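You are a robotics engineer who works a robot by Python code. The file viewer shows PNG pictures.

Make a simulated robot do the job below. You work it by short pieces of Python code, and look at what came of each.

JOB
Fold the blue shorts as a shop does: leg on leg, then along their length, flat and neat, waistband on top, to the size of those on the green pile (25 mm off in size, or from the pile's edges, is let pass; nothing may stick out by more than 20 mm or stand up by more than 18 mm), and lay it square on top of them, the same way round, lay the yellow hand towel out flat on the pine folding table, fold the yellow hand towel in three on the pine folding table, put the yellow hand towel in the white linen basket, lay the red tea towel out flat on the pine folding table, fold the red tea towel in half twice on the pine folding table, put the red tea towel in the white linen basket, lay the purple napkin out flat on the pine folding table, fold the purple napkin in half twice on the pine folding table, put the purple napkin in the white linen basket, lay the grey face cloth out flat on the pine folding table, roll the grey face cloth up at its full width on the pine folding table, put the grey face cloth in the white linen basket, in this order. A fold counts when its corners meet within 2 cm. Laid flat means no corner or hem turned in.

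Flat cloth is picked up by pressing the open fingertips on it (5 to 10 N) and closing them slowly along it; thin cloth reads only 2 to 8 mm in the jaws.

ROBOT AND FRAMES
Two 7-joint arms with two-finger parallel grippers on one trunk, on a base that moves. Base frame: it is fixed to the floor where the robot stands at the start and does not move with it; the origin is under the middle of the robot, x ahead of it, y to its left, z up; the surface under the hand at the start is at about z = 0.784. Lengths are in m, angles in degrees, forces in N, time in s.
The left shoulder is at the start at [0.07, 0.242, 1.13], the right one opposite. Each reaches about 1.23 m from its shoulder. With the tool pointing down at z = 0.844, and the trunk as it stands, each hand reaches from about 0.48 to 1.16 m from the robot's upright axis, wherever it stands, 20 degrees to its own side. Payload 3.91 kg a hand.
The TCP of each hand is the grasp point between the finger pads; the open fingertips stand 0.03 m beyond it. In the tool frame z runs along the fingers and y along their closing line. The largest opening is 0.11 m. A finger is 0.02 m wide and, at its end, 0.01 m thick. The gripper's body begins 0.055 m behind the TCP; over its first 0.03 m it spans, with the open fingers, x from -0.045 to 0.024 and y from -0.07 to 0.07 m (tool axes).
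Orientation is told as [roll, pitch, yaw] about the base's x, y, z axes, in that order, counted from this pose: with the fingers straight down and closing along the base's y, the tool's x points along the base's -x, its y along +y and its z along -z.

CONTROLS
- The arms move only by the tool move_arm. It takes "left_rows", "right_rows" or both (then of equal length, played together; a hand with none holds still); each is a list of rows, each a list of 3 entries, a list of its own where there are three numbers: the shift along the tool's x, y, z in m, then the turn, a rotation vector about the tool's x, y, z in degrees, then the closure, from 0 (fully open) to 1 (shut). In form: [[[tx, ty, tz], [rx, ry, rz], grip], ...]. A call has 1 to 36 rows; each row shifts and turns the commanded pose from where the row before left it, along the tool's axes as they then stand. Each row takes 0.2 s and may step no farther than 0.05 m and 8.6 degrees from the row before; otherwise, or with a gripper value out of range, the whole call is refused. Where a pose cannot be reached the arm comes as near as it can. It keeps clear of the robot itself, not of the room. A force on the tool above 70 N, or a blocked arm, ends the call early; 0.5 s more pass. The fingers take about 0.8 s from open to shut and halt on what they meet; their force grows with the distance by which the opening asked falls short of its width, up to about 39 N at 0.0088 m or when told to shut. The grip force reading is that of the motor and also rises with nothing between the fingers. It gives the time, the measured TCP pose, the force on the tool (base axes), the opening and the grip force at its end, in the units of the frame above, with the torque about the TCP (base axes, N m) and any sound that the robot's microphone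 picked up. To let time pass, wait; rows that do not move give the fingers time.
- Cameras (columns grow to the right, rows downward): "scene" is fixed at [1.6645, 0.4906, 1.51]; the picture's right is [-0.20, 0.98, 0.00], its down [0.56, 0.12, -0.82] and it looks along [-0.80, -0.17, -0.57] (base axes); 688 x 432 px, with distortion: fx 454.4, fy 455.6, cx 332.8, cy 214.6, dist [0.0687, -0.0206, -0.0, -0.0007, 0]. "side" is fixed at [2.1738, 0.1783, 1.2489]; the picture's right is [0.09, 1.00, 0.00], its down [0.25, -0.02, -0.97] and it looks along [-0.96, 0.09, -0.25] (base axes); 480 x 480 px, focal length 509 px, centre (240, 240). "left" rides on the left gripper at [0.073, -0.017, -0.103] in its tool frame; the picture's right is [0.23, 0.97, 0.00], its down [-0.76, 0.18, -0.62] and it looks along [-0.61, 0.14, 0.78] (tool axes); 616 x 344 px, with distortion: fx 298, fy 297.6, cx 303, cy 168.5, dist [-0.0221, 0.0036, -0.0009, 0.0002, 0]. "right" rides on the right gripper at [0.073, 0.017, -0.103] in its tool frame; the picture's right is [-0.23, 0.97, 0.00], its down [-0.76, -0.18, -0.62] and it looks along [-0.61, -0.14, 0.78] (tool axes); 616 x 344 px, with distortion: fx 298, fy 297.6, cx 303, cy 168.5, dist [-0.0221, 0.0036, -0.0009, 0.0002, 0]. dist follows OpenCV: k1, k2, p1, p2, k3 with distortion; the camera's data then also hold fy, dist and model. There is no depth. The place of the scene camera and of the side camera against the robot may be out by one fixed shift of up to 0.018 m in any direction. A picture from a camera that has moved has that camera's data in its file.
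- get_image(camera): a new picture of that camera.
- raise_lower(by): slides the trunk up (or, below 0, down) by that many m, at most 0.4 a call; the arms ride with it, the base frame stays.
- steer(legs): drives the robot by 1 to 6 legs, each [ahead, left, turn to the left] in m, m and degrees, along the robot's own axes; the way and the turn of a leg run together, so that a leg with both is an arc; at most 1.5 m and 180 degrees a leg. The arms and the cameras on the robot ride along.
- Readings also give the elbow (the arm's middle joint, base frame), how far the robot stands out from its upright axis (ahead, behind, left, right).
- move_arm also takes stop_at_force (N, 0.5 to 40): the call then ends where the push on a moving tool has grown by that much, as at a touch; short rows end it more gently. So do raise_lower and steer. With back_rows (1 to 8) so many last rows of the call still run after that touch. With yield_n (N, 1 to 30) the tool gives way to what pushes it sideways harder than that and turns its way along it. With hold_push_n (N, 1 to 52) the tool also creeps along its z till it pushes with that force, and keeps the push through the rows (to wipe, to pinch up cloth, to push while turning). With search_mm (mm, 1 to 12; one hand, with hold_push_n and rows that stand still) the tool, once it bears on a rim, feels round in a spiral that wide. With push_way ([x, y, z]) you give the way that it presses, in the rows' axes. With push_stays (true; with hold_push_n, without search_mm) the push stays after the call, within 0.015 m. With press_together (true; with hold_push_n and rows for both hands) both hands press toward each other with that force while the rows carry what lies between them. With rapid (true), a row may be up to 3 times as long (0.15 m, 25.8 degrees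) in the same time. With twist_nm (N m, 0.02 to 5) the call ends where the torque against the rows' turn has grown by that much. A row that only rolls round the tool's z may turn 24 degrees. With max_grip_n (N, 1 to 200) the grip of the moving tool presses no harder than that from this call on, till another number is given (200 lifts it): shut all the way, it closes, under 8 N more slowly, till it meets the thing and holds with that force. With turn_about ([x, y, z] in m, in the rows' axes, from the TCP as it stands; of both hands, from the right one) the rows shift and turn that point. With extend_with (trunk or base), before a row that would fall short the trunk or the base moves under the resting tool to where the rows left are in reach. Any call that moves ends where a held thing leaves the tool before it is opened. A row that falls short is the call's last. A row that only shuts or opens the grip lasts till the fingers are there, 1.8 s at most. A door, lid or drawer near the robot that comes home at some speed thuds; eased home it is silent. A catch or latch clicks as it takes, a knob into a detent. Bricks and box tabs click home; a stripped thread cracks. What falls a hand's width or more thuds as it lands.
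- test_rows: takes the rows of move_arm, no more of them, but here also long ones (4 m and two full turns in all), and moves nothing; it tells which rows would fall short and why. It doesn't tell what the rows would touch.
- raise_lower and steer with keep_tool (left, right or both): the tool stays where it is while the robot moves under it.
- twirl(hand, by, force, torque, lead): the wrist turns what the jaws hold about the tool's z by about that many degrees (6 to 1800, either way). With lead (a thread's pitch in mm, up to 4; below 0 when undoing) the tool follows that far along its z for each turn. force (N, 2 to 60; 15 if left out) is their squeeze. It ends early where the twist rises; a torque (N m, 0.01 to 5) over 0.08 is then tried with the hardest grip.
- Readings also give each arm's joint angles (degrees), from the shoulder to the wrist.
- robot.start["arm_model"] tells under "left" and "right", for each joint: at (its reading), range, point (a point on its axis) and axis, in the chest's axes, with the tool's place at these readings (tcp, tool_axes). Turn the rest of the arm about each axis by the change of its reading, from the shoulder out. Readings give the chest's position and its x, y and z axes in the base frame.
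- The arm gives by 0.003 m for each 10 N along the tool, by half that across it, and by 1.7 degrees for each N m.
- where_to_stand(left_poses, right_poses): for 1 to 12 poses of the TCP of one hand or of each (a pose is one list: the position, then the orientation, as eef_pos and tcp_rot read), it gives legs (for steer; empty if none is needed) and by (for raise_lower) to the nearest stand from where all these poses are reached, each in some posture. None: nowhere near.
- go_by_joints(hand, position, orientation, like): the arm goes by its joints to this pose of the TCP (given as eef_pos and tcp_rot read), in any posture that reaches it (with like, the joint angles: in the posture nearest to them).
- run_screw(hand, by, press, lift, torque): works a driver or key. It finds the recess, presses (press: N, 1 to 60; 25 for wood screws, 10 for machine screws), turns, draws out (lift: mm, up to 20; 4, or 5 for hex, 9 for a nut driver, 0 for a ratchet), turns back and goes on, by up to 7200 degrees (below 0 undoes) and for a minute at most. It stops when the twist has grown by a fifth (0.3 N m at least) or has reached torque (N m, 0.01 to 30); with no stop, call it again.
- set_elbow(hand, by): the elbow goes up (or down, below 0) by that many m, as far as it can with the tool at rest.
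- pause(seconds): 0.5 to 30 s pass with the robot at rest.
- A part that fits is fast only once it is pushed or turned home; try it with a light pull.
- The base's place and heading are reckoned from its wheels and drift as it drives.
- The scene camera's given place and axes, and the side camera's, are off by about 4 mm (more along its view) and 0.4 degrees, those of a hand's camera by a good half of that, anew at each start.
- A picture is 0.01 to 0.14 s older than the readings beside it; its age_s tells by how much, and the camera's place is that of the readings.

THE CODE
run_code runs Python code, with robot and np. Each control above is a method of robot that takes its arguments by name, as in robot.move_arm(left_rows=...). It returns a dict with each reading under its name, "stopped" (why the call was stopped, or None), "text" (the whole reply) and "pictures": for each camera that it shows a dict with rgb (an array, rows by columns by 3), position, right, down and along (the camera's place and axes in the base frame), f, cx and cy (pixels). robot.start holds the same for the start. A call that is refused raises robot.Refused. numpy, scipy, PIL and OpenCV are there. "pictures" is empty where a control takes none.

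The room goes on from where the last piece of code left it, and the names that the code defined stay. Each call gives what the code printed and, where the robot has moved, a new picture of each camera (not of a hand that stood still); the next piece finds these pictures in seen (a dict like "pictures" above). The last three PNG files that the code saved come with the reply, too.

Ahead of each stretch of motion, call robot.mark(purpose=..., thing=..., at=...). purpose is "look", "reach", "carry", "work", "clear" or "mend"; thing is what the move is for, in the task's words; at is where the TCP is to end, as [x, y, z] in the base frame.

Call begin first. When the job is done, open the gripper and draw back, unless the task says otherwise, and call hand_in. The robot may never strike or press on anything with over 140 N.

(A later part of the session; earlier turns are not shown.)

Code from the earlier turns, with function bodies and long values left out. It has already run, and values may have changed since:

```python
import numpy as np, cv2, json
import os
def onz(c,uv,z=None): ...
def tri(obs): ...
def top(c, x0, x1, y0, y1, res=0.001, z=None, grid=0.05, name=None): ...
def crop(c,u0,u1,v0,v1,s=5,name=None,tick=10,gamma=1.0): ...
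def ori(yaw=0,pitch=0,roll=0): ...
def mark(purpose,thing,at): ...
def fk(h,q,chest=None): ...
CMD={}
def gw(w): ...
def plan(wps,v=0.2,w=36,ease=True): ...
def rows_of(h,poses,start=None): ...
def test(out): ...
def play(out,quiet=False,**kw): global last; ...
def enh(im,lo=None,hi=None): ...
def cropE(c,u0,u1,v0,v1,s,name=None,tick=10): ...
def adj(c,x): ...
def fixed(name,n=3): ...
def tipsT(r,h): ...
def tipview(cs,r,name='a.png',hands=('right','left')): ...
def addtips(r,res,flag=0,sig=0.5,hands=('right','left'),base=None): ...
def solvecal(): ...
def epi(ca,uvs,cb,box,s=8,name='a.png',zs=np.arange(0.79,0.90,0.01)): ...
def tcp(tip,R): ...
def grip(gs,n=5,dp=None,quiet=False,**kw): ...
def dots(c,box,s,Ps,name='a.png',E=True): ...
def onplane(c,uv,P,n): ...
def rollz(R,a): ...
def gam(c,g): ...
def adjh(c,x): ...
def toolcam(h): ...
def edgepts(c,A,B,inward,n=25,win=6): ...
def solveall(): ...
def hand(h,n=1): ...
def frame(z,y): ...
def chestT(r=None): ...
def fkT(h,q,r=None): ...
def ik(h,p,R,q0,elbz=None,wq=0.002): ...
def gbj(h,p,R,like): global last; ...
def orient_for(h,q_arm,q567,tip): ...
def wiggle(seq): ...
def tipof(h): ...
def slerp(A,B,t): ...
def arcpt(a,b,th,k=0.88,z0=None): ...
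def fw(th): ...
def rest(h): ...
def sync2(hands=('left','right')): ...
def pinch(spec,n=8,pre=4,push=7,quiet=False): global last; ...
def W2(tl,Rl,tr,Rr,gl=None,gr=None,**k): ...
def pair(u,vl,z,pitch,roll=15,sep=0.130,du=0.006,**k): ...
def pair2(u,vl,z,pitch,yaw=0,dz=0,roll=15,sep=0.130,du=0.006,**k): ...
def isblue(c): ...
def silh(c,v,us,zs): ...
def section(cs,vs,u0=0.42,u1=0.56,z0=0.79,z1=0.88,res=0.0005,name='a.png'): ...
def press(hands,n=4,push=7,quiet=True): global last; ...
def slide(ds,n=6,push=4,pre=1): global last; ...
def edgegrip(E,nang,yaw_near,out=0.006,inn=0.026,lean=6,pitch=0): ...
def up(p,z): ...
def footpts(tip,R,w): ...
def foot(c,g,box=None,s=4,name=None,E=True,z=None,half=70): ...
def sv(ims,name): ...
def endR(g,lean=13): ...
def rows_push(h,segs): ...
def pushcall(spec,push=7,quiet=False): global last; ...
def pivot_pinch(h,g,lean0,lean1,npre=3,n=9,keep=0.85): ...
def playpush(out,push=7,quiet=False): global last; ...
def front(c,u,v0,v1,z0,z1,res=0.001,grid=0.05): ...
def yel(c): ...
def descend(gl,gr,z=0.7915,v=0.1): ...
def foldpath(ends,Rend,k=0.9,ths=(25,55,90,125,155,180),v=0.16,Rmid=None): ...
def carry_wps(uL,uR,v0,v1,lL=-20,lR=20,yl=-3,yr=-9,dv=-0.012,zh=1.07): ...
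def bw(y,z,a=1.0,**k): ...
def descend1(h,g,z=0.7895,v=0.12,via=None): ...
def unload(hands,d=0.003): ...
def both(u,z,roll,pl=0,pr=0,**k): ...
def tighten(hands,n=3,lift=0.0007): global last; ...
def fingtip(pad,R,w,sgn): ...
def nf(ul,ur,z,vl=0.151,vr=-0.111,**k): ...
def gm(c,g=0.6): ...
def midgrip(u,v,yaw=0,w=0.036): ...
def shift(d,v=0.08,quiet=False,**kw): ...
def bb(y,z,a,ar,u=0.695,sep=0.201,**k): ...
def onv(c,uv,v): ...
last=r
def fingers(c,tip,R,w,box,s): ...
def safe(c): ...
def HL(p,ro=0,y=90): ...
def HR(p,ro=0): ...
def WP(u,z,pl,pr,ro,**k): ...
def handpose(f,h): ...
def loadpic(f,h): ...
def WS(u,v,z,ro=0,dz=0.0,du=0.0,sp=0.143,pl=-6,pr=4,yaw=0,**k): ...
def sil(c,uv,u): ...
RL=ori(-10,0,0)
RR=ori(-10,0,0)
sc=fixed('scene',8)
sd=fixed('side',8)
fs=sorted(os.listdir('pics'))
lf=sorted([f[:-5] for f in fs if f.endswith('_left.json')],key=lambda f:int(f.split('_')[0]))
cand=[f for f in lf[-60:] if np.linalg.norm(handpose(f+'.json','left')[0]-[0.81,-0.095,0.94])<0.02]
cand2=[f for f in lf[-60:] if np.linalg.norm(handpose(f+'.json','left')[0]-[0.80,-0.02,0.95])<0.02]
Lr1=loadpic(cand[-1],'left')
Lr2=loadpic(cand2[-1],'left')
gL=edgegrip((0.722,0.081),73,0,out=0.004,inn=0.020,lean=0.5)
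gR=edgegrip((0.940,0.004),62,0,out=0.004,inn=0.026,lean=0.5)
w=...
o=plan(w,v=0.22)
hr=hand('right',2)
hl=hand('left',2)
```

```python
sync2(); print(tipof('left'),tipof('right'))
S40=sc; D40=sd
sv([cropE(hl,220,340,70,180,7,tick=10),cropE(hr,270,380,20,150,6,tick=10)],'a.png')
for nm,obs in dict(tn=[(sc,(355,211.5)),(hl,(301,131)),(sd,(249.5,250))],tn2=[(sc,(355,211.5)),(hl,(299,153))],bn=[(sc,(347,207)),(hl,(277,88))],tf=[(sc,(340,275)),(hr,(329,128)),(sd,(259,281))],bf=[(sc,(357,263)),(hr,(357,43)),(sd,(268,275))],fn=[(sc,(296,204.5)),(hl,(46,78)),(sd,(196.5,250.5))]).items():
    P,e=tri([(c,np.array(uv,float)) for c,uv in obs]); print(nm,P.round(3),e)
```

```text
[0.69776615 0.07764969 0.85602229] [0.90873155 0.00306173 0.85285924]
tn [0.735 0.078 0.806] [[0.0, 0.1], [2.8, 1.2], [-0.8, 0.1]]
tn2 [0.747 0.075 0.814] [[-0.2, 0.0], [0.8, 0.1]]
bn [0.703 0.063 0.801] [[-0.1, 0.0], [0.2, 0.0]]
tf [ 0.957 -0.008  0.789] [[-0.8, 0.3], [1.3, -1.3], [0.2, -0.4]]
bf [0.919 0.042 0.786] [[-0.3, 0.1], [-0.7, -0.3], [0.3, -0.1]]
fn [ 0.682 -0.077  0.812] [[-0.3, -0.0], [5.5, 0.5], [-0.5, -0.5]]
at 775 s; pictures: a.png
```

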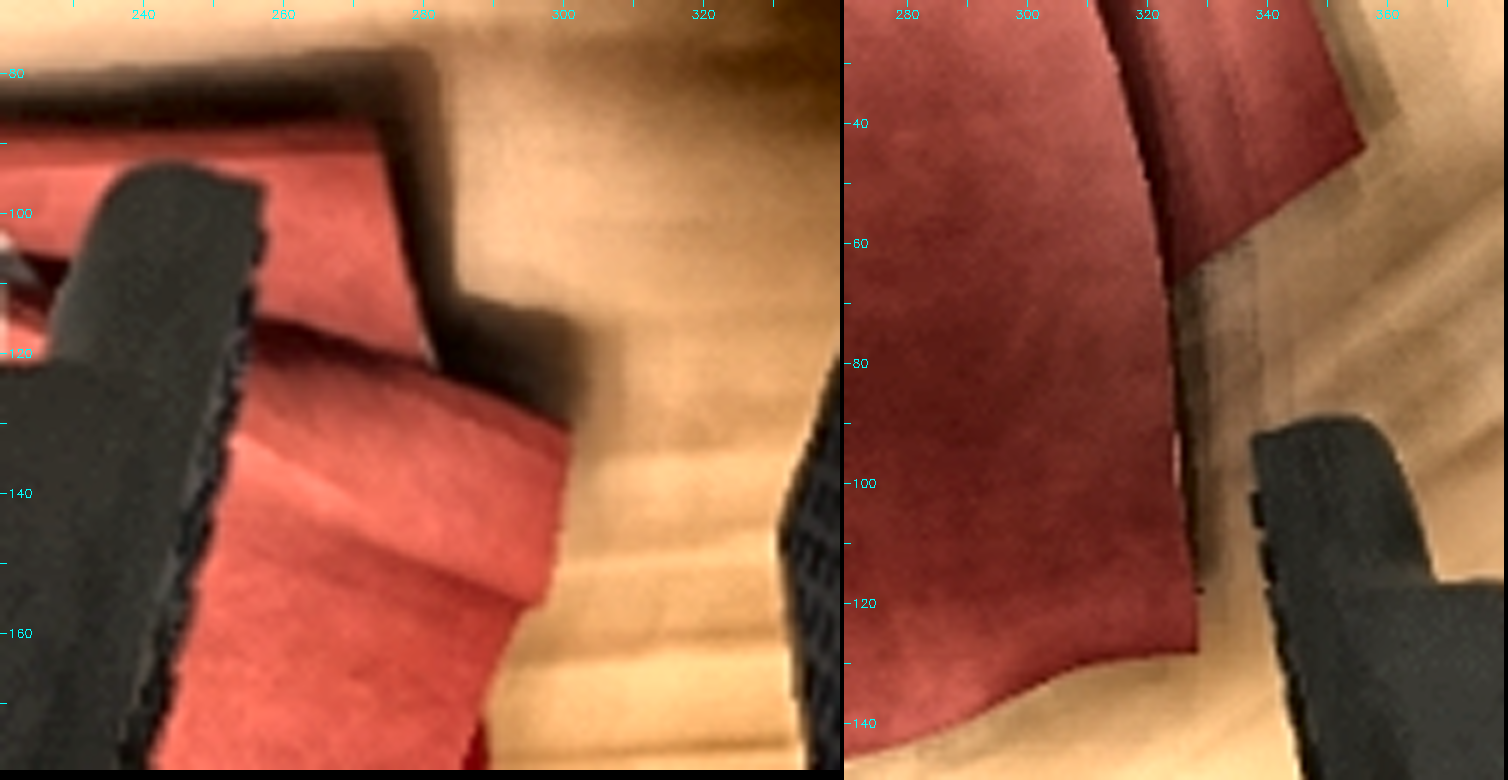

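```python
gL=edgegrip((0.751,0.0735),76,0,out=0.005,inn=0.0175,lean=0.5)
gR=edgegrip((0.942,-0.001),61,0,out=0.005,inn=0.027,lean=0.5)
mark('reach','red tea towel',tcp(up(gR['tip'],0.79),gR['R']))
o=plan([W2(up(gL['tip'],0.828),gL['R'],up(gR['tip'],0.815),gR['R'],gw(gL['w']),gw(gR['w'])),W2(up(gL['tip'],0.7895),gL['R'],up(gR['tip'],0.7885),gR['R'],v=0.05)],v=0.1)
print(test(o)); r=play(o)
hl=hand('left',1); hr=hand('right',1); i1=crop(hl,220,380,40,180,4,gamma=0.7,tick=20); i2=crop(hr,220,380,40,180,4,gamma=0.7,tick=20); sv([i1,i2],'a.png')
```

```text
every row is in reach
t 777.4 stopped: None
L [0.7484 0.069  0.82  ] ypr [-14.2  -0.2  -0.7] F [ 0.6 -0.   0.6] w 0.0225 g 0.3 q [86, 33, -118, 94, 85, -60, 48] elb [0.52 0.44 1.26]
R [ 0.9354 -0.0081  0.8195] ypr [-29.1   0.4  -0.5] F [0.6 0.3 0.7] w 0.0316 g 0.1 q [74, 4, -96, 46, -97, 74, -107] elb [ 0.58 -0.32  1.15]
chest [-0.02  -0.076  1.31 ]
  > left joints allow a turn about the tool's z of: [220.0, -120.0]
  > right joints allow a turn about the tool's z of: [280.0, -60.0]
  > stops so far: 2
  ! off right [-0.0014  0.0023  0.001 ] 0.4
at 778 s; pictures: scene, right, left, side, a.png
```

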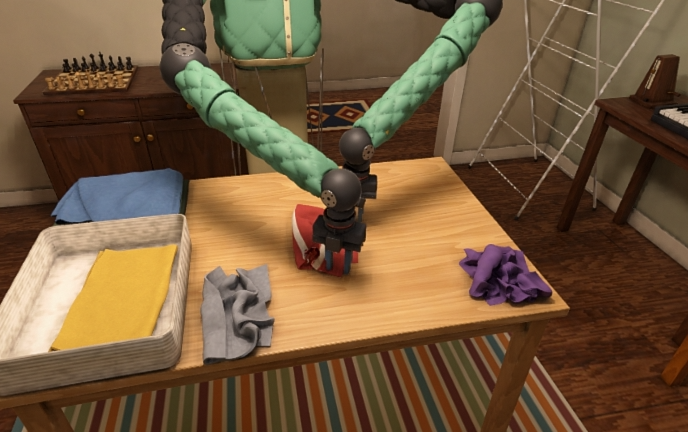

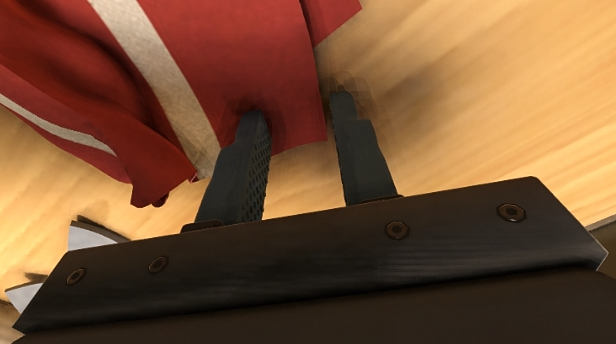

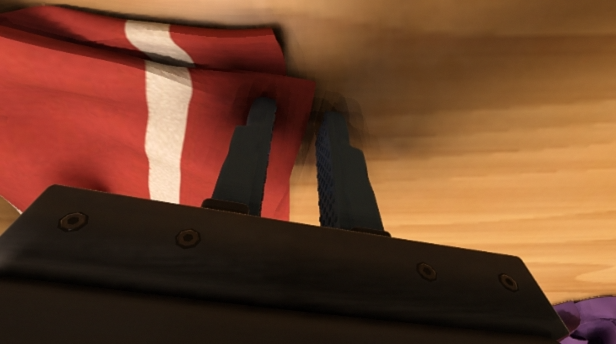

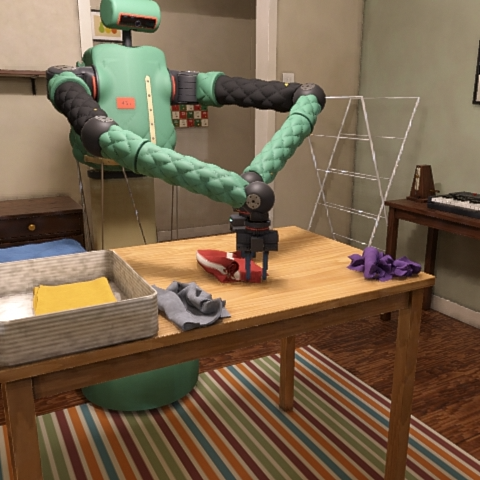

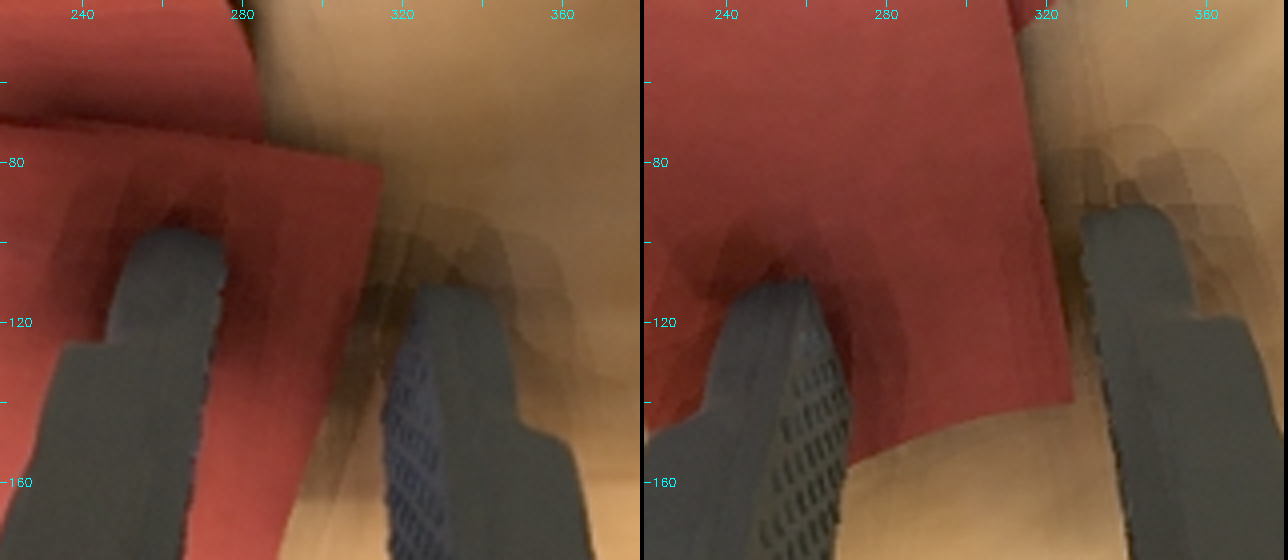

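```python
cL=onz(hl,np.array([[315,82.]]),0.793); cR=onz(hr,np.array([[327,140.]]),0.790); print(cL,cR)
r=playpush({'left':pivot_pinch('left',gL,0.5,1.5,npre=2,n=7,keep=0.9),'right':pivot_pinch('right',gR,0.5,1.5,npre=2,n=7,keep=0.9)},push=6)
tl0=tipof('left'); tr0=tipof('right'); RL0=CMD['left'][1]; RR0=CMD['right'][1]
weak=[h for h in('left','right') if r[h+'_grasp_force']<22]
def tighten2(hands):
    global last
    for h in hands:
        GH[h]=37 if GH[h]!=37 else 36
        r=robot.move_arm(**{h+'_rows':[[[0,0,0],[0,0,0],1.0]]*3},max_grip_n=GH[h]); last=r; CMD[h][2]=1.0
        print(h,r[h+'_grip_width'],r[h+'_grasp_force'])
GH={'left':35,'right':37}
if weak: tighten2(weak)
unload(['left','right'],0.002)
o=plan([W2(tl0+[-0.004,-0.008,0.045],RL0,tr0+[-0.004,-0.004,0.045],RR0,1.0,1.0)],v=0.08)
mark('work','red tea towel',tcp(tr0+[0,0,0.045],RR0)); r=play(o)
hl=hand('left',1); hr=hand('right',1); sc=fixed('scene',2); sd=fixed('side',2)
sv([cropE(sc,280,380,190,285,8),cropE(sd,185,285,215,295,8)],'a.png')
```

```text
[0.72507289 0.0766901  0.793     ] [ 0.95625219 -0.0056193   0.79      ]
t 780.0 stopped: None
L [0.7473 0.0588 0.8179] ypr [-14.1   0.1  -1.5] F [1.8 1.2 5. ] w 0.0001 g 30.2 q [86, 33, -118, 93, 85, -60, 48] elb [0.52 0.43 1.25]
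R [ 0.9288 -0.0193  0.8182] ypr [-29.    0.1  -1.7] F [0.4 0.9 5.7] w 0.0016 g 39.2 q [74, 5, -96, 48, -97, 75, -106] elb [ 0.57 -0.32  1.15]
chest [-0.021 -0.075  1.31 ]
  > left joints allow a turn about the tool's z of: [220.0, -120.0]
  > right joints allow a turn about the tool's z of: [280.0, -60.0]
  > stops so far: 2
left tip [0.747  0.058  0.7879]
right tip [ 0.9283 -0.02    0.7882]
t 781.0 stopped: stopped in row 3 (left hand): the held thing left the tool; the commanded pose is now the measured one
L [0.7465 0.0565 0.8303] ypr [-14.1   0.2  -1.4] F [-0.8  0.5  0.7] w 0.0001 g 30.2 q [86, 33, -116, 94, 85, -61, 49] elb [0.52 0.43 1.26]
R [ 0.9283 -0.0222  0.8296] ypr [-29.    0.2  -1.9] F [0.4 0.6 0.4] w 0.0016 g 39.1 q [74, 6, -96, 50, -97, 76, -105] elb [ 0.57 -0.34  1.16]
chest [-0.018 -0.075  1.311]
  > left joints allow a turn about the tool's z of: [220.0, -120.0]
  > right joints allow a turn about the tool's z of: [280.0, -60.0]
  > stops so far: 2
  > stopped in row 3 (left hand): the held thing left the tool; the commanded pose is now the measured one
at 781 s; pictures: scene, right, left, side, a.png
```

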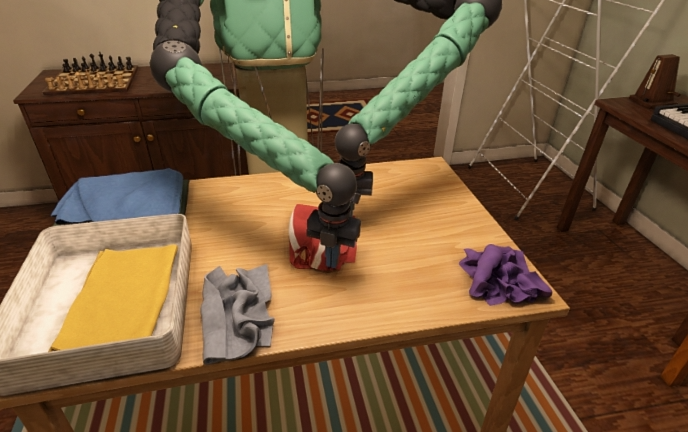

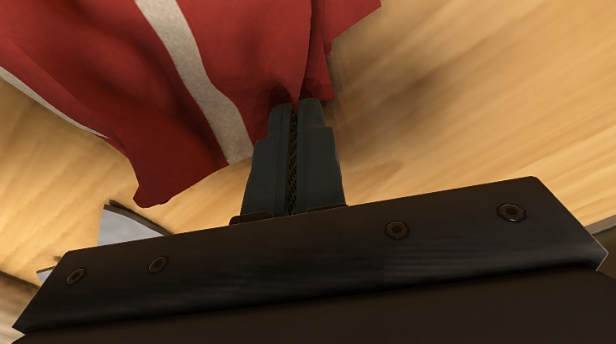

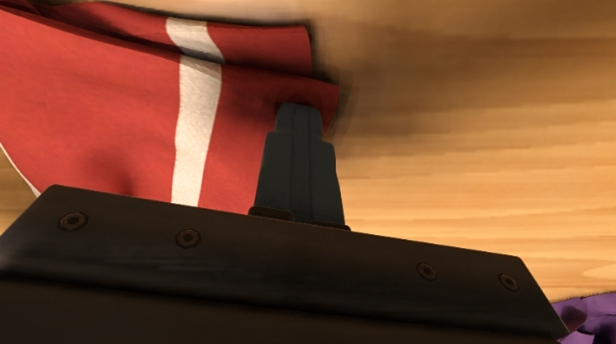

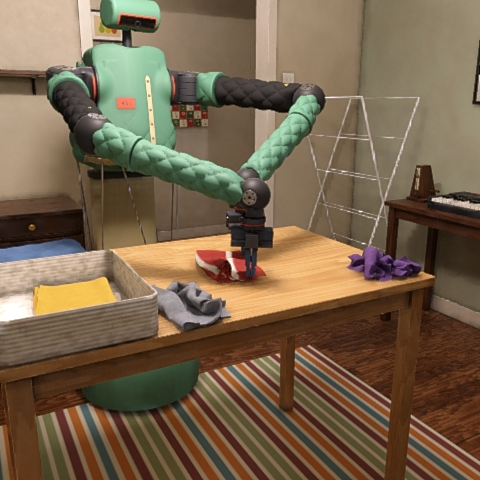

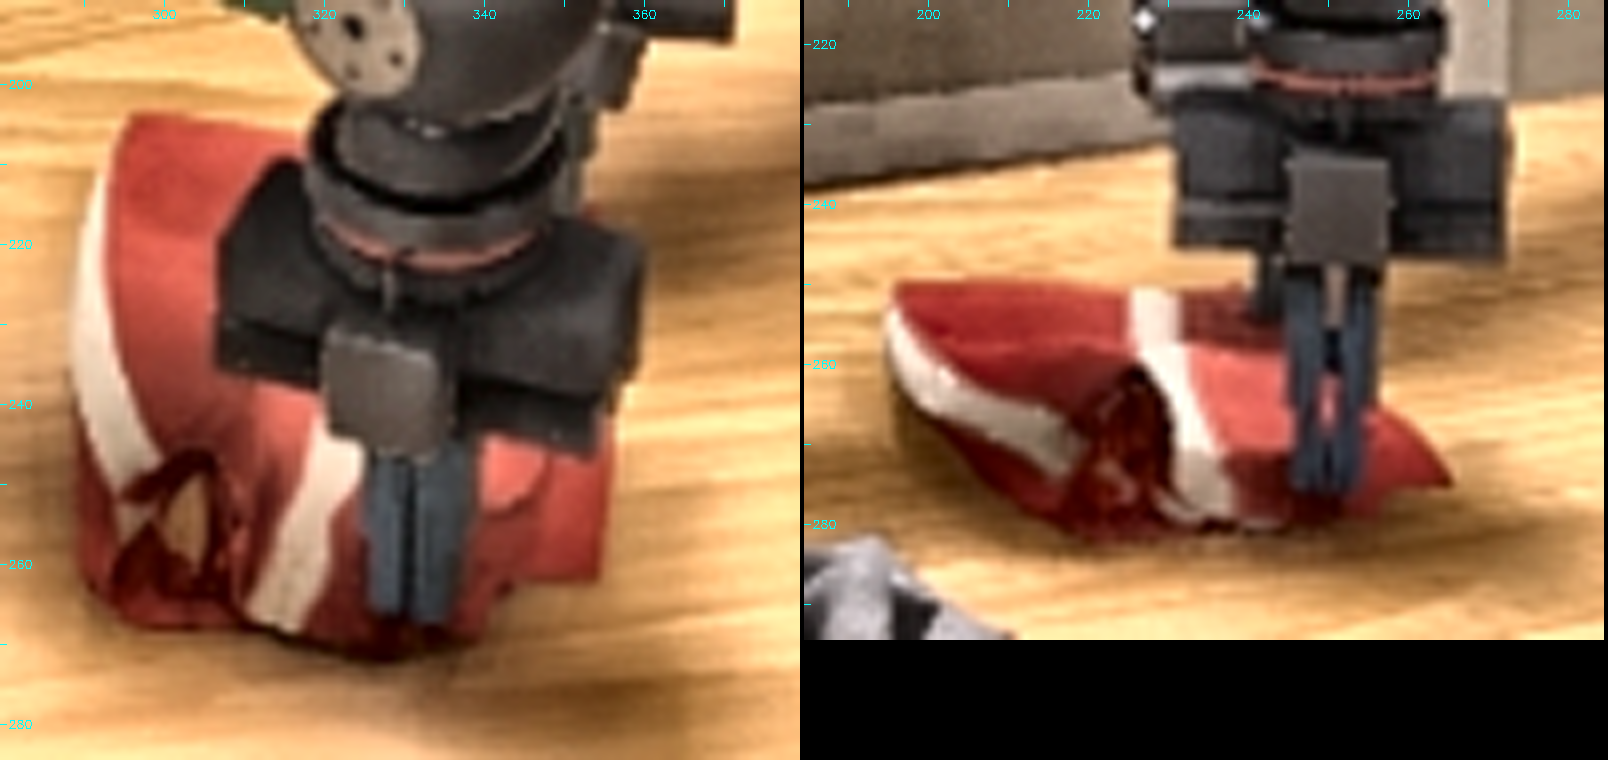

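```python
hl=hand('left',3); hr=hand('right',3)
sv([cropE(hr,200,400,0,170,5,tick=20),cropE(hl,220,380,0,170,5,tick=20)],'a.png')
sv([top(hl,0.66,0.82,-0.02,0.13,0.0002,z=0.792,grid=0.02),top(hr,0.84,1.00,-0.11,0.08,0.0002,z=0.787,grid=0.02)],'b.png')
```

```text
at 781 s; pictures: a.png, b.png
```

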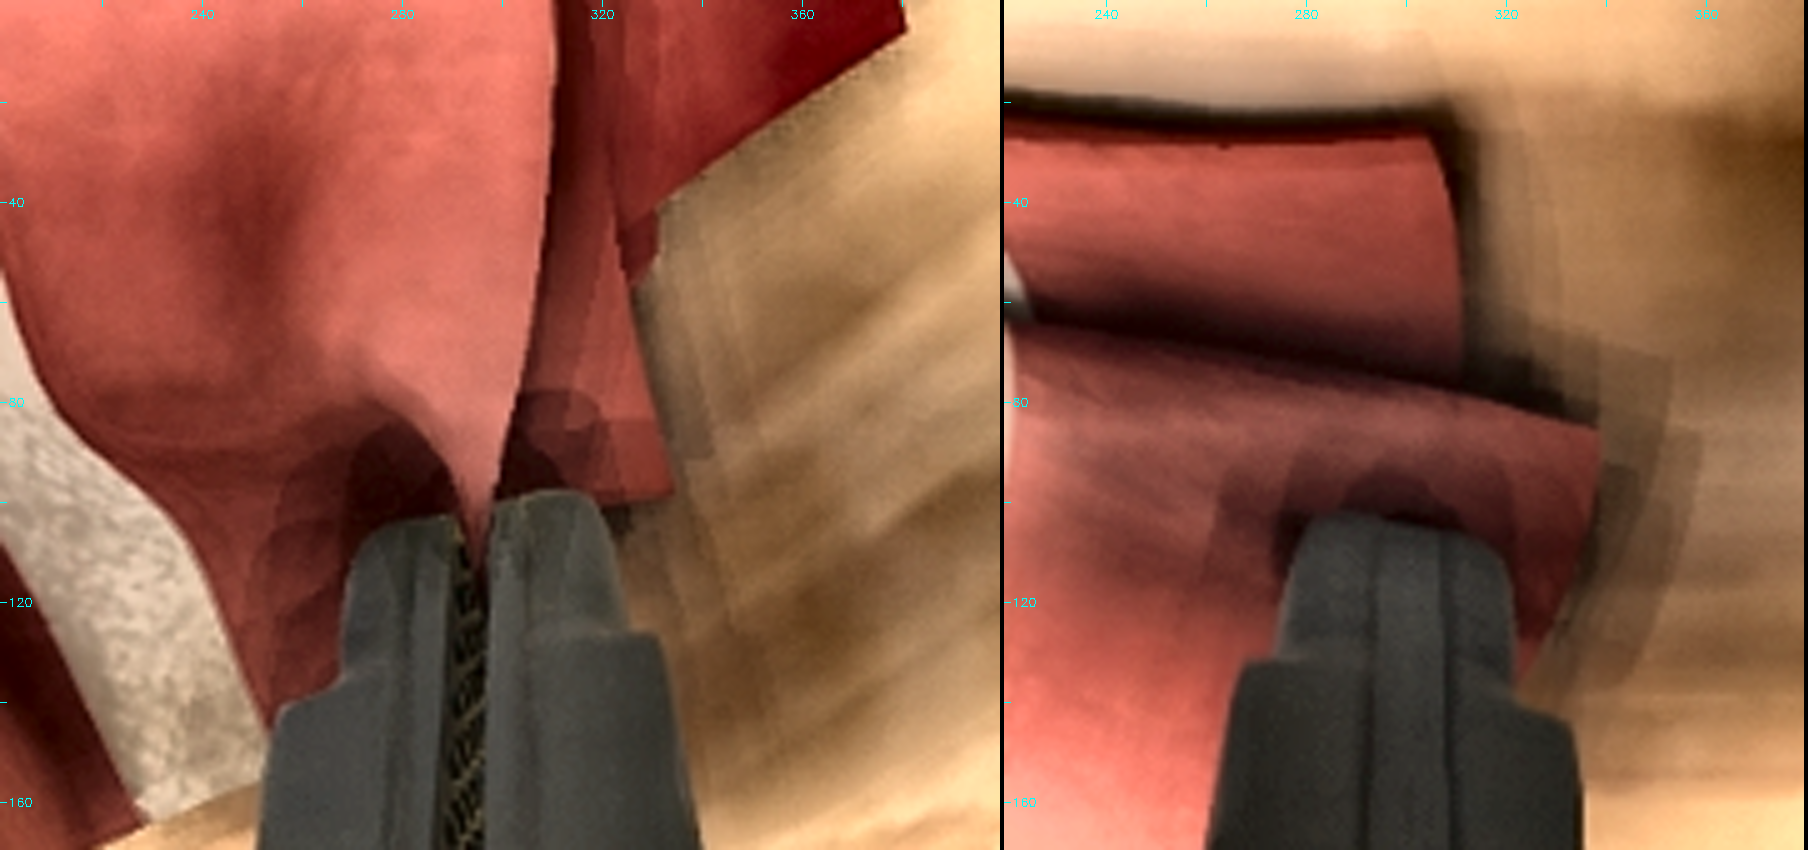

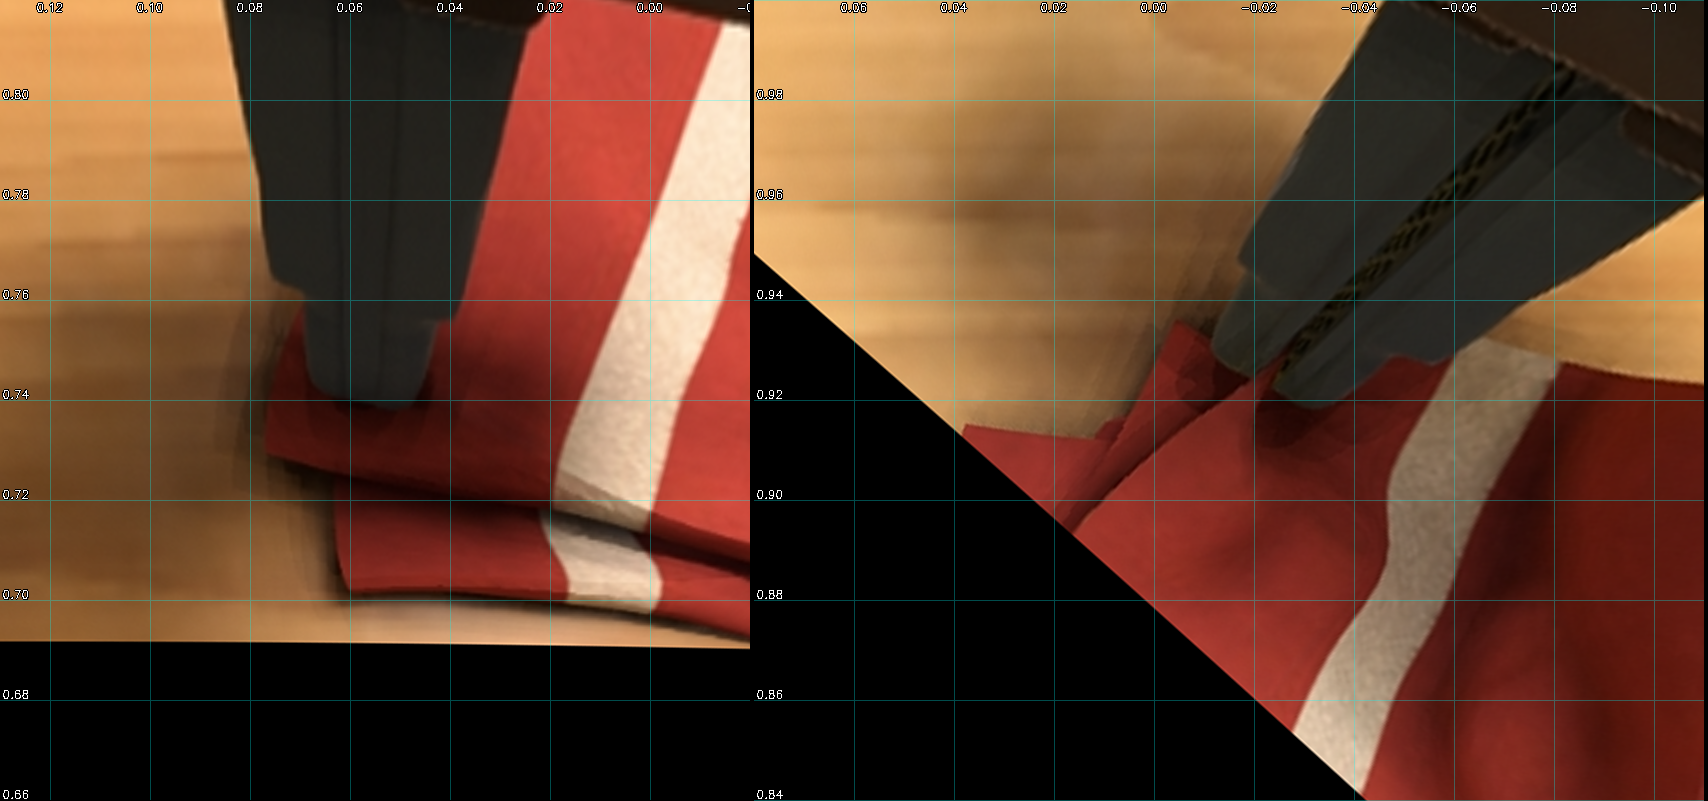

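```python
sync2()
RRa=ori(-20,0,8); RLa=ori(-12,0,0)
w=[W2([0.75,0.075,0.84],ori(-14,0,0),[0.925,-0.04,0.86],ori(-27,0,2),gw(0.02),1.0),
   W2([0.79,0.08,0.87],RLa,[0.915,-0.13,0.92],RRa,gw(0.03),1.0),
   W2([0.865,0.045,0.85],RLa,[0.905,-0.17,0.935],RRa,gw(0.035),1.0)]
o=plan(w,v=0.12); print(test(o))
mark('mend','red tea towel',tcp([0.865,0.045,0.85],RLa)); r=play(o)
hl=hand('left',2); sc=fixed('scene',2); sd=fixed('side',2)
sv([cropE(sc,240,390,170,285,6),cropE(hl,150,400,20,200,4,tick=20)],'a.png')
sv([enh(top(hl,0.82,0.98,-0.06,0.10,0.0002,z=0.786,grid=0.02))],'b.png')
```

```text
every row is in reach
t 785.0 stopped: None
L [0.8658 0.0434 0.8797] ypr [-12.1  -0.1   0.1] F [-0.3 -0.8 -0.2] w 0.0352 g 0.0 q [87, 26, -113, 77, 93, -66, 39] elb [0.55 0.37 1.27]
R [ 0.9024 -0.1769  0.9656] ypr [-19.9  -0.2   8. ] F [ 0.3 -0.4 -0.5] w 0.0016 g 38.7 q [80, 29, -91, 76, -94, 75, -112] elb [ 0.54 -0.55  1.22]
chest [-0.021 -0.078  1.313]
  > left joints allow a turn about the tool's z of: [210.0, -130.0]
  > right joints allow a turn about the tool's z of: [280.0, -60.0]
  > stops so far: 2
  ! off right [-0.0012 -0.0029  0.0009] 0.2
at 785 s; pictures: scene, right, left, side, a.png, b.png
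```

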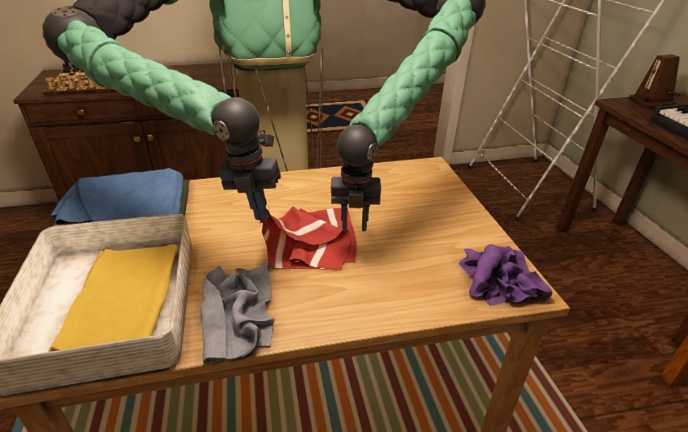

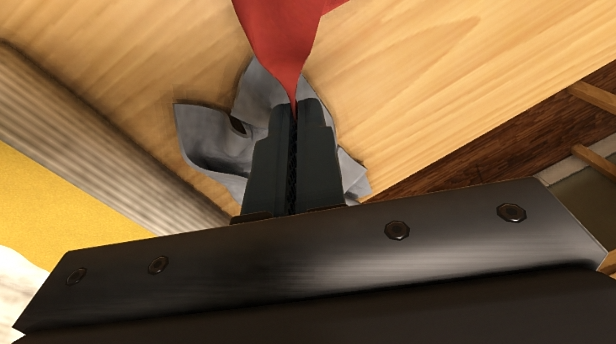

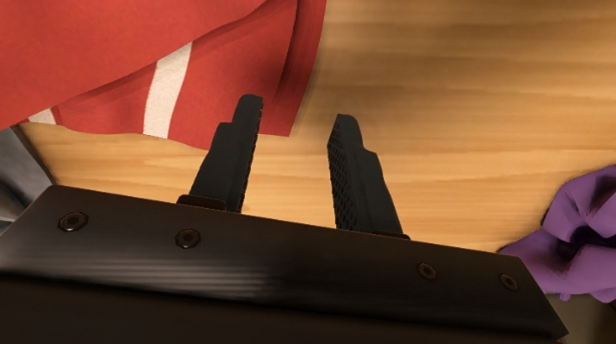

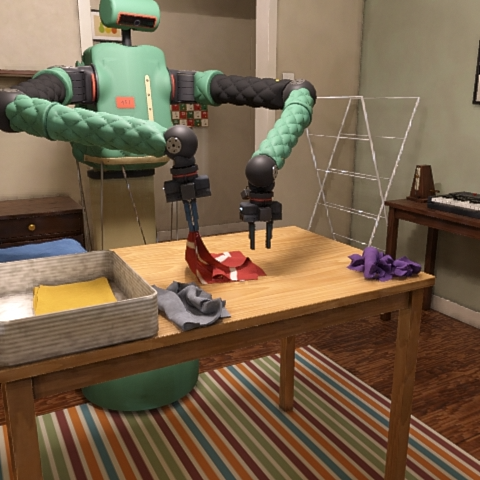

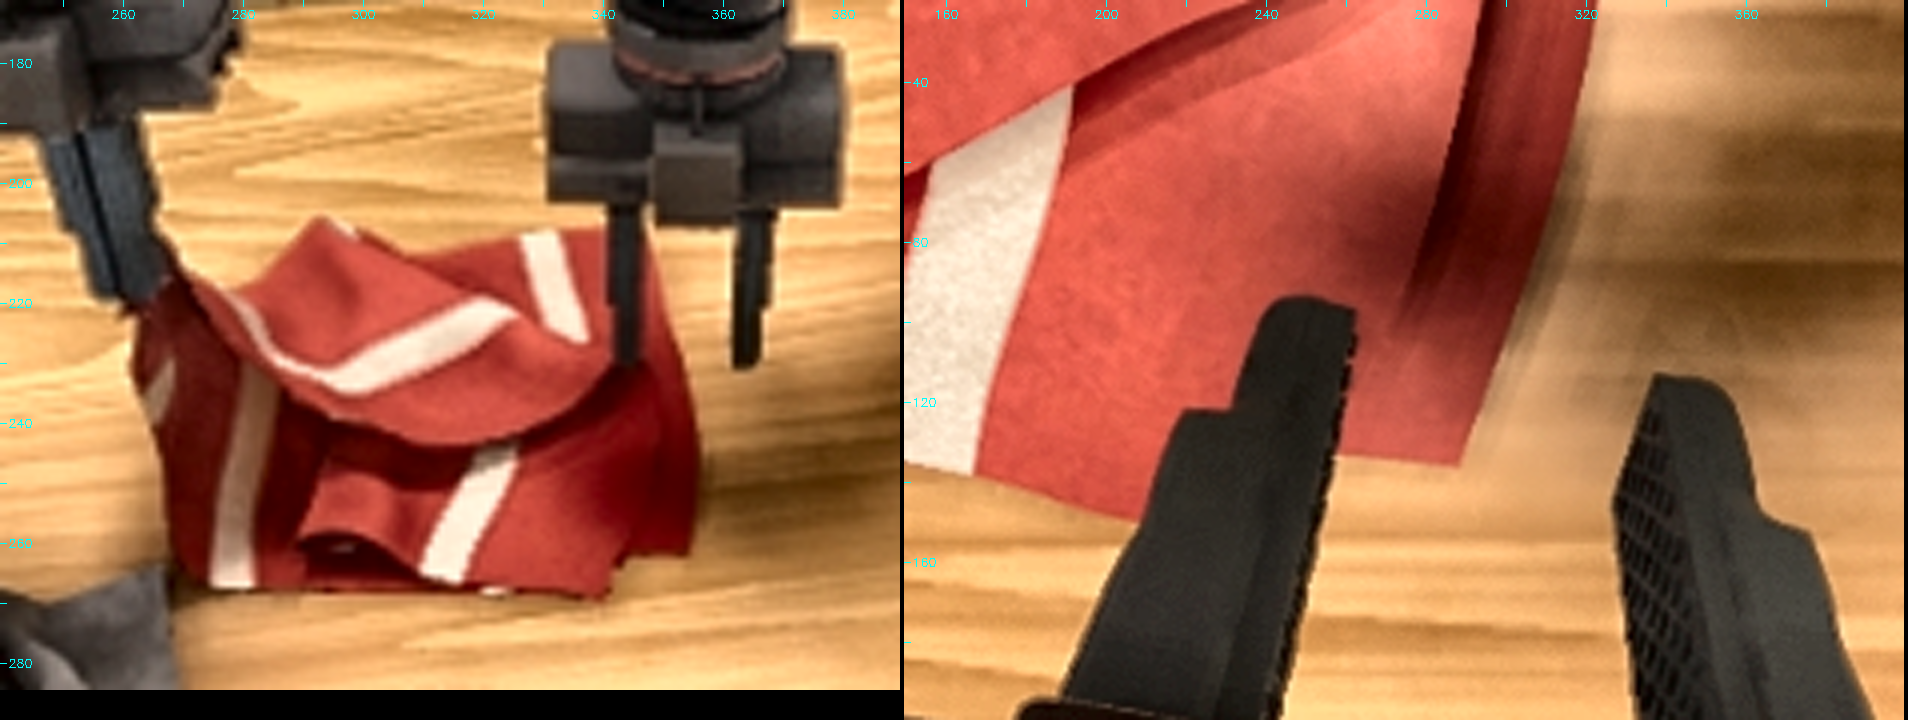

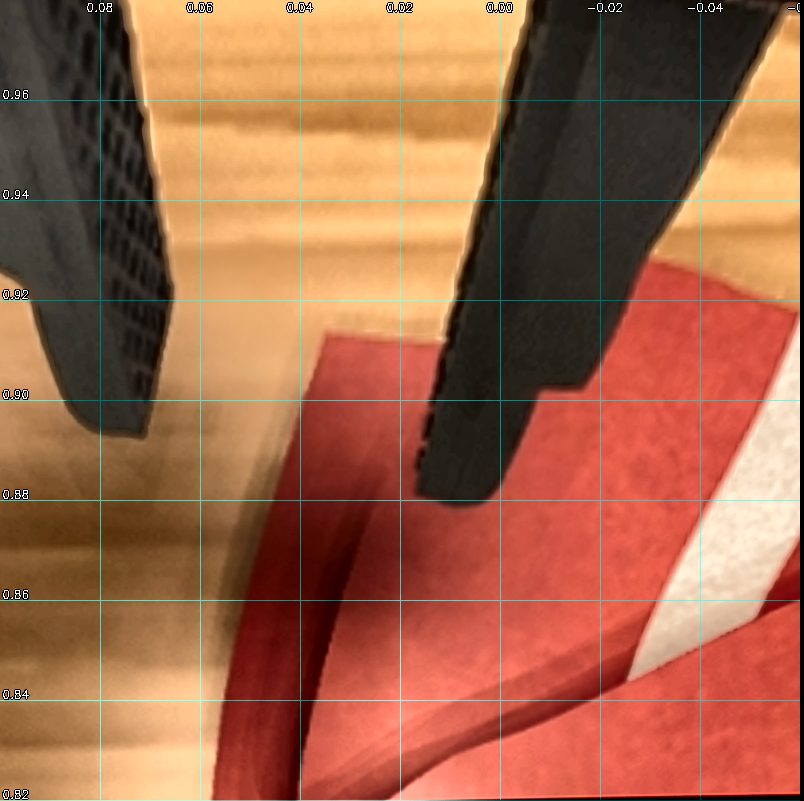

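```python
gL=edgegrip((0.899,0.040),72,0,out=0.005,inn=0.026,lean=3.5)
o=descend1('left',gL,z=0.788); mark('mend','red tea towel',tcp(up(gL['tip'],0.788),gL['R'])); r=play(o,quiet=True)
r=playpush({'left':pivot_pinch('left',gL,3.5,6,npre=2,n=7,keep=0.9)},push=6)
if r['left_grasp_force']<22: tighten2(['left'])
tl0=tipof('left'); unload(['left'],0.002)
o=plan([{'left':(tcp(tl0+[0,0.004,0.05],CMD['left'][1]),None,1.0)}],v=0.08); r=play(o)
hl=hand('left',1); sc=fixed('scene',2)
sv([cropE(sc,240,390,170,285,6),cropE(hl,150,400,0,180,4,tick=20)],'a.png')
```

```text
t 789.6 stopped: None
L [0.891  0.0182 0.8155] ypr [-17.8  -0.2  -5.9] F [-0.   1.8  5.1] w 0.0 g 30.2 q [80, 22, -109, 67, 96, -63, 26] elb [0.56 0.34 1.21]
R [ 0.9019 -0.1761  0.965 ] ypr [-19.9  -0.2   8. ] F [ 0.2 -0.9 -0.5] w 0.0016 g 39.3 q [80, 29, -91, 76, -94, 75, -112] elb [ 0.54 -0.54  1.22]
chest [-0.02  -0.078  1.308]
  > left joints allow a turn about the tool's z of: [190.0, -150.0]
  > stops so far: 2
left tip [0.8901 0.0153 0.7857]
t 790.7 stopped: stopped in row 4 (left hand): the held thing left the tool; the commanded pose is now the measured one
L [0.892  0.019  0.8335] ypr [-17.9  -0.2  -5.9] F [-0.2  0.4 -1. ] w 0.0 g 30.5 q [81, 23, -108, 68, 96, -64, 26] elb [0.56 0.35 1.22]
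R [ 0.9025 -0.1763  0.9645] ypr [-19.9  -0.1   8. ] F [ 0.1 -0.7  0.1] w 0.0016 g 39.2 q [80, 29, -91, 76, -94, 75, -112] elb [ 0.54 -0.54  1.22]
chest [-0.018 -0.078  1.309]
  > left joints allow a turn about the tool's z of: [190.0, -150.0]
  > stops so far: 2
  > stopped in row 4 (left hand): the held thing left the tool; the commanded pose is now the measured one
at 791 s; pictures: scene, left, side, a.png
```

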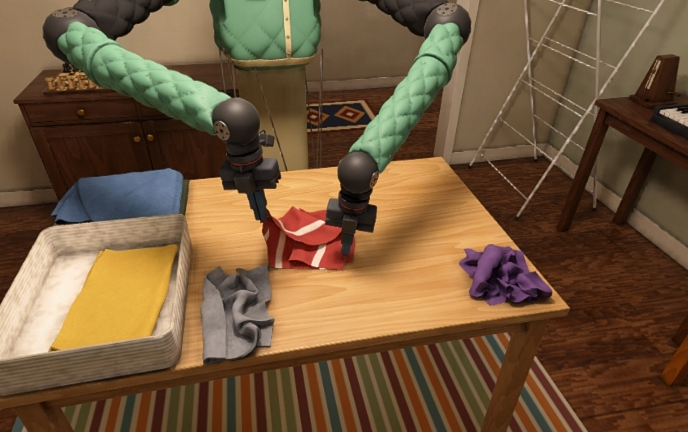

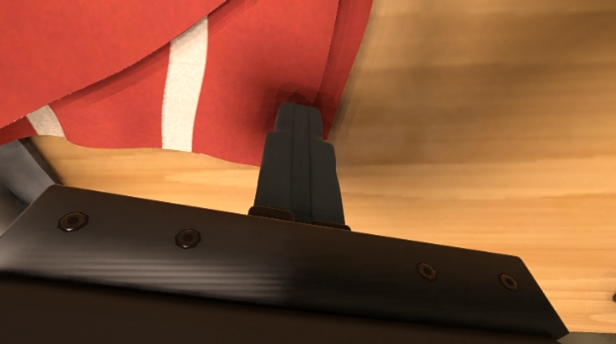

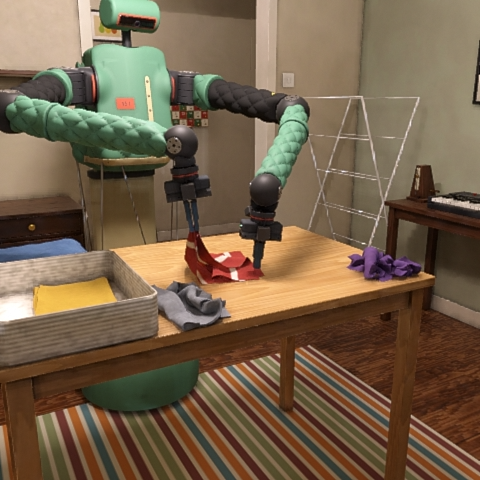

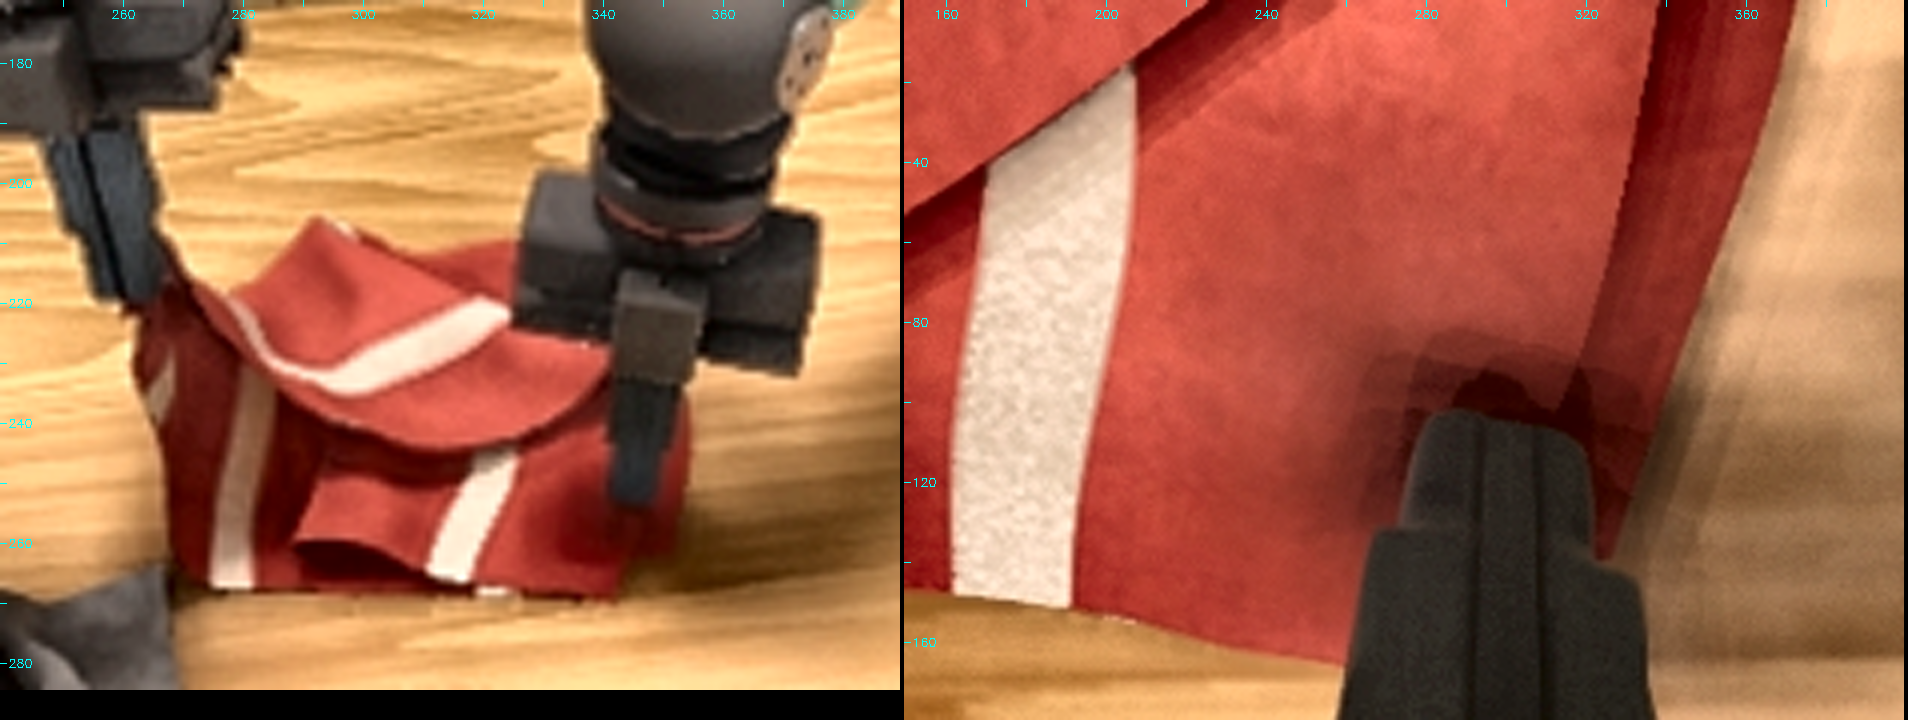

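```python
RLa=ori(-100,0,0)
w=[{'left':(tcp([0.893,0.035,0.835],ori(-50,0,-2)),ori(-50,0,-2),gw(0.02))},{'left':(tcp([0.897,0.045,0.83],RLa),RLa,gw(0.037))}]
o=plan(w,v=0.1,w=41); print(test(o))
mark('mend','red tea towel',tcp([0.897,0.03,0.79],RLa)); r=play(o,quiet=True)
hl=hand('left',3)
sv([cropE(hl,180,400,20,200,4,tick=20),enh(top(hl,0.82,0.96,-0.04,0.08,0.0002,z=0.786,grid=0.01))],'a.png')
```

```text
every row is in reach
at 794 s; pictures: scene, left, side, a.png
```

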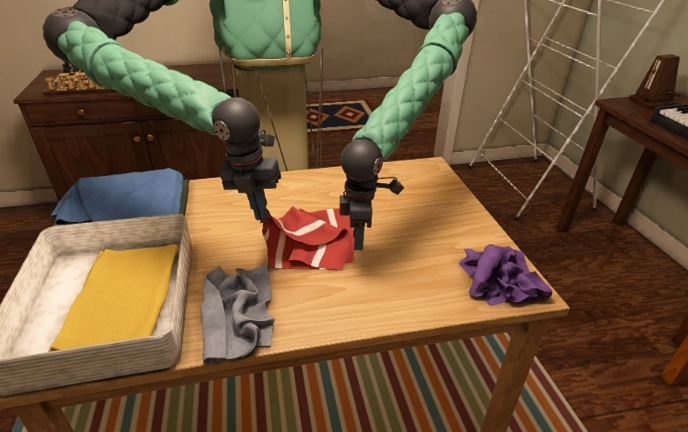

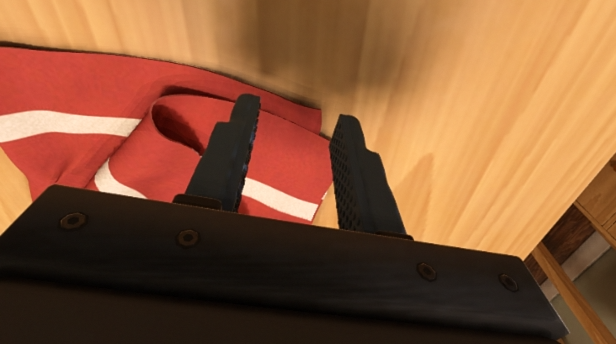

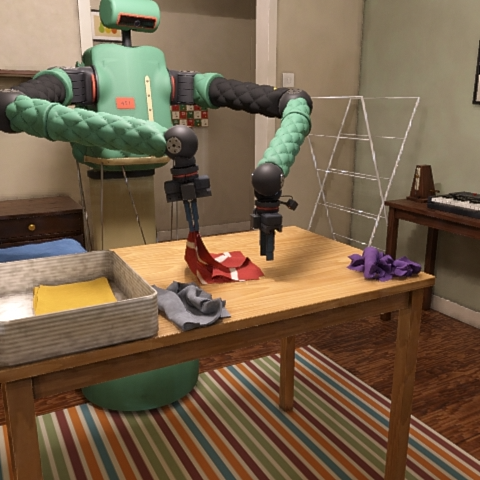

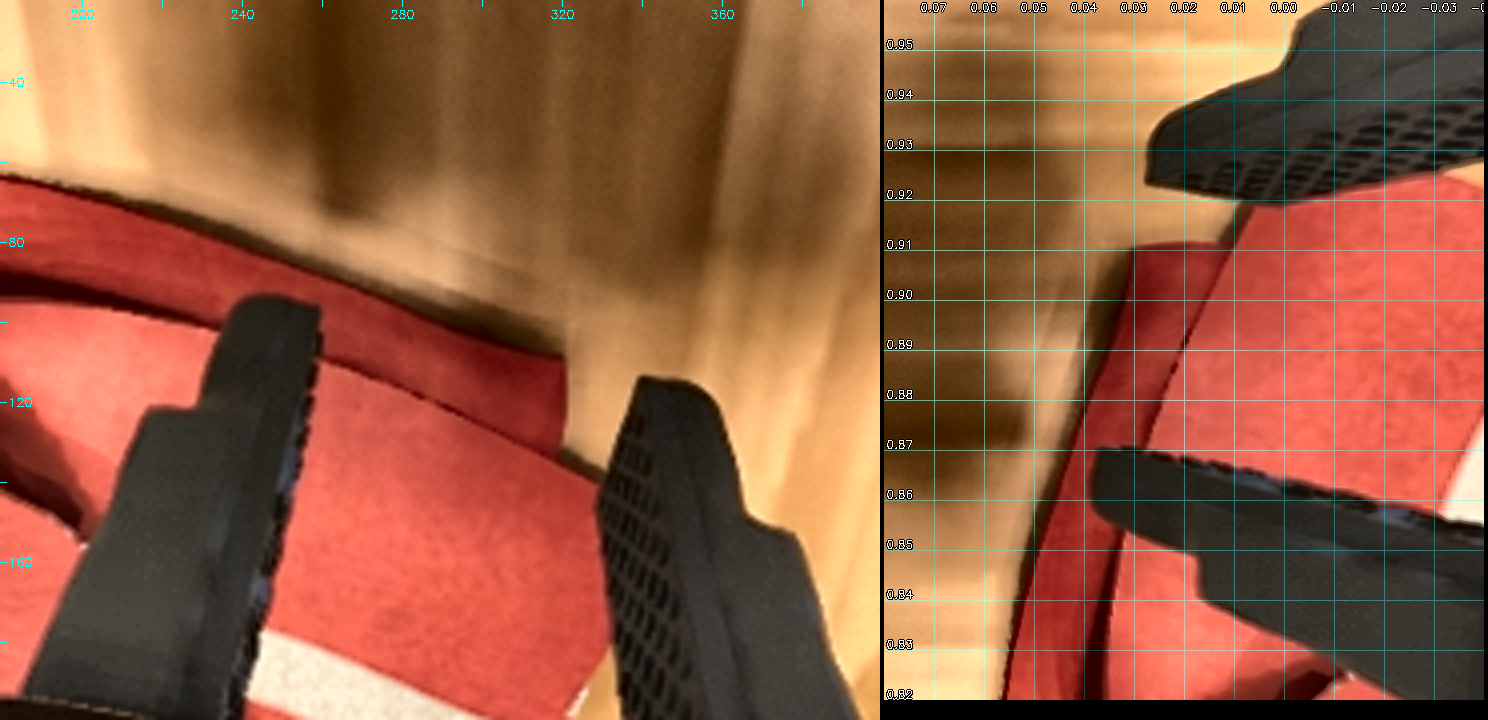

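```python
hl=hand('left',6)
sv([cropE(hl,0,180,30,130,9,tick=20)],'a.png')
sv([cropE(hl,170,340,50,150,9,tick=20)],'b.png')
sv([cropE(Lr2,140,480,0,140,5,tick=20)],'c.png')
```

```text
at 794 s; pictures: a.png, b.png, c.png
```

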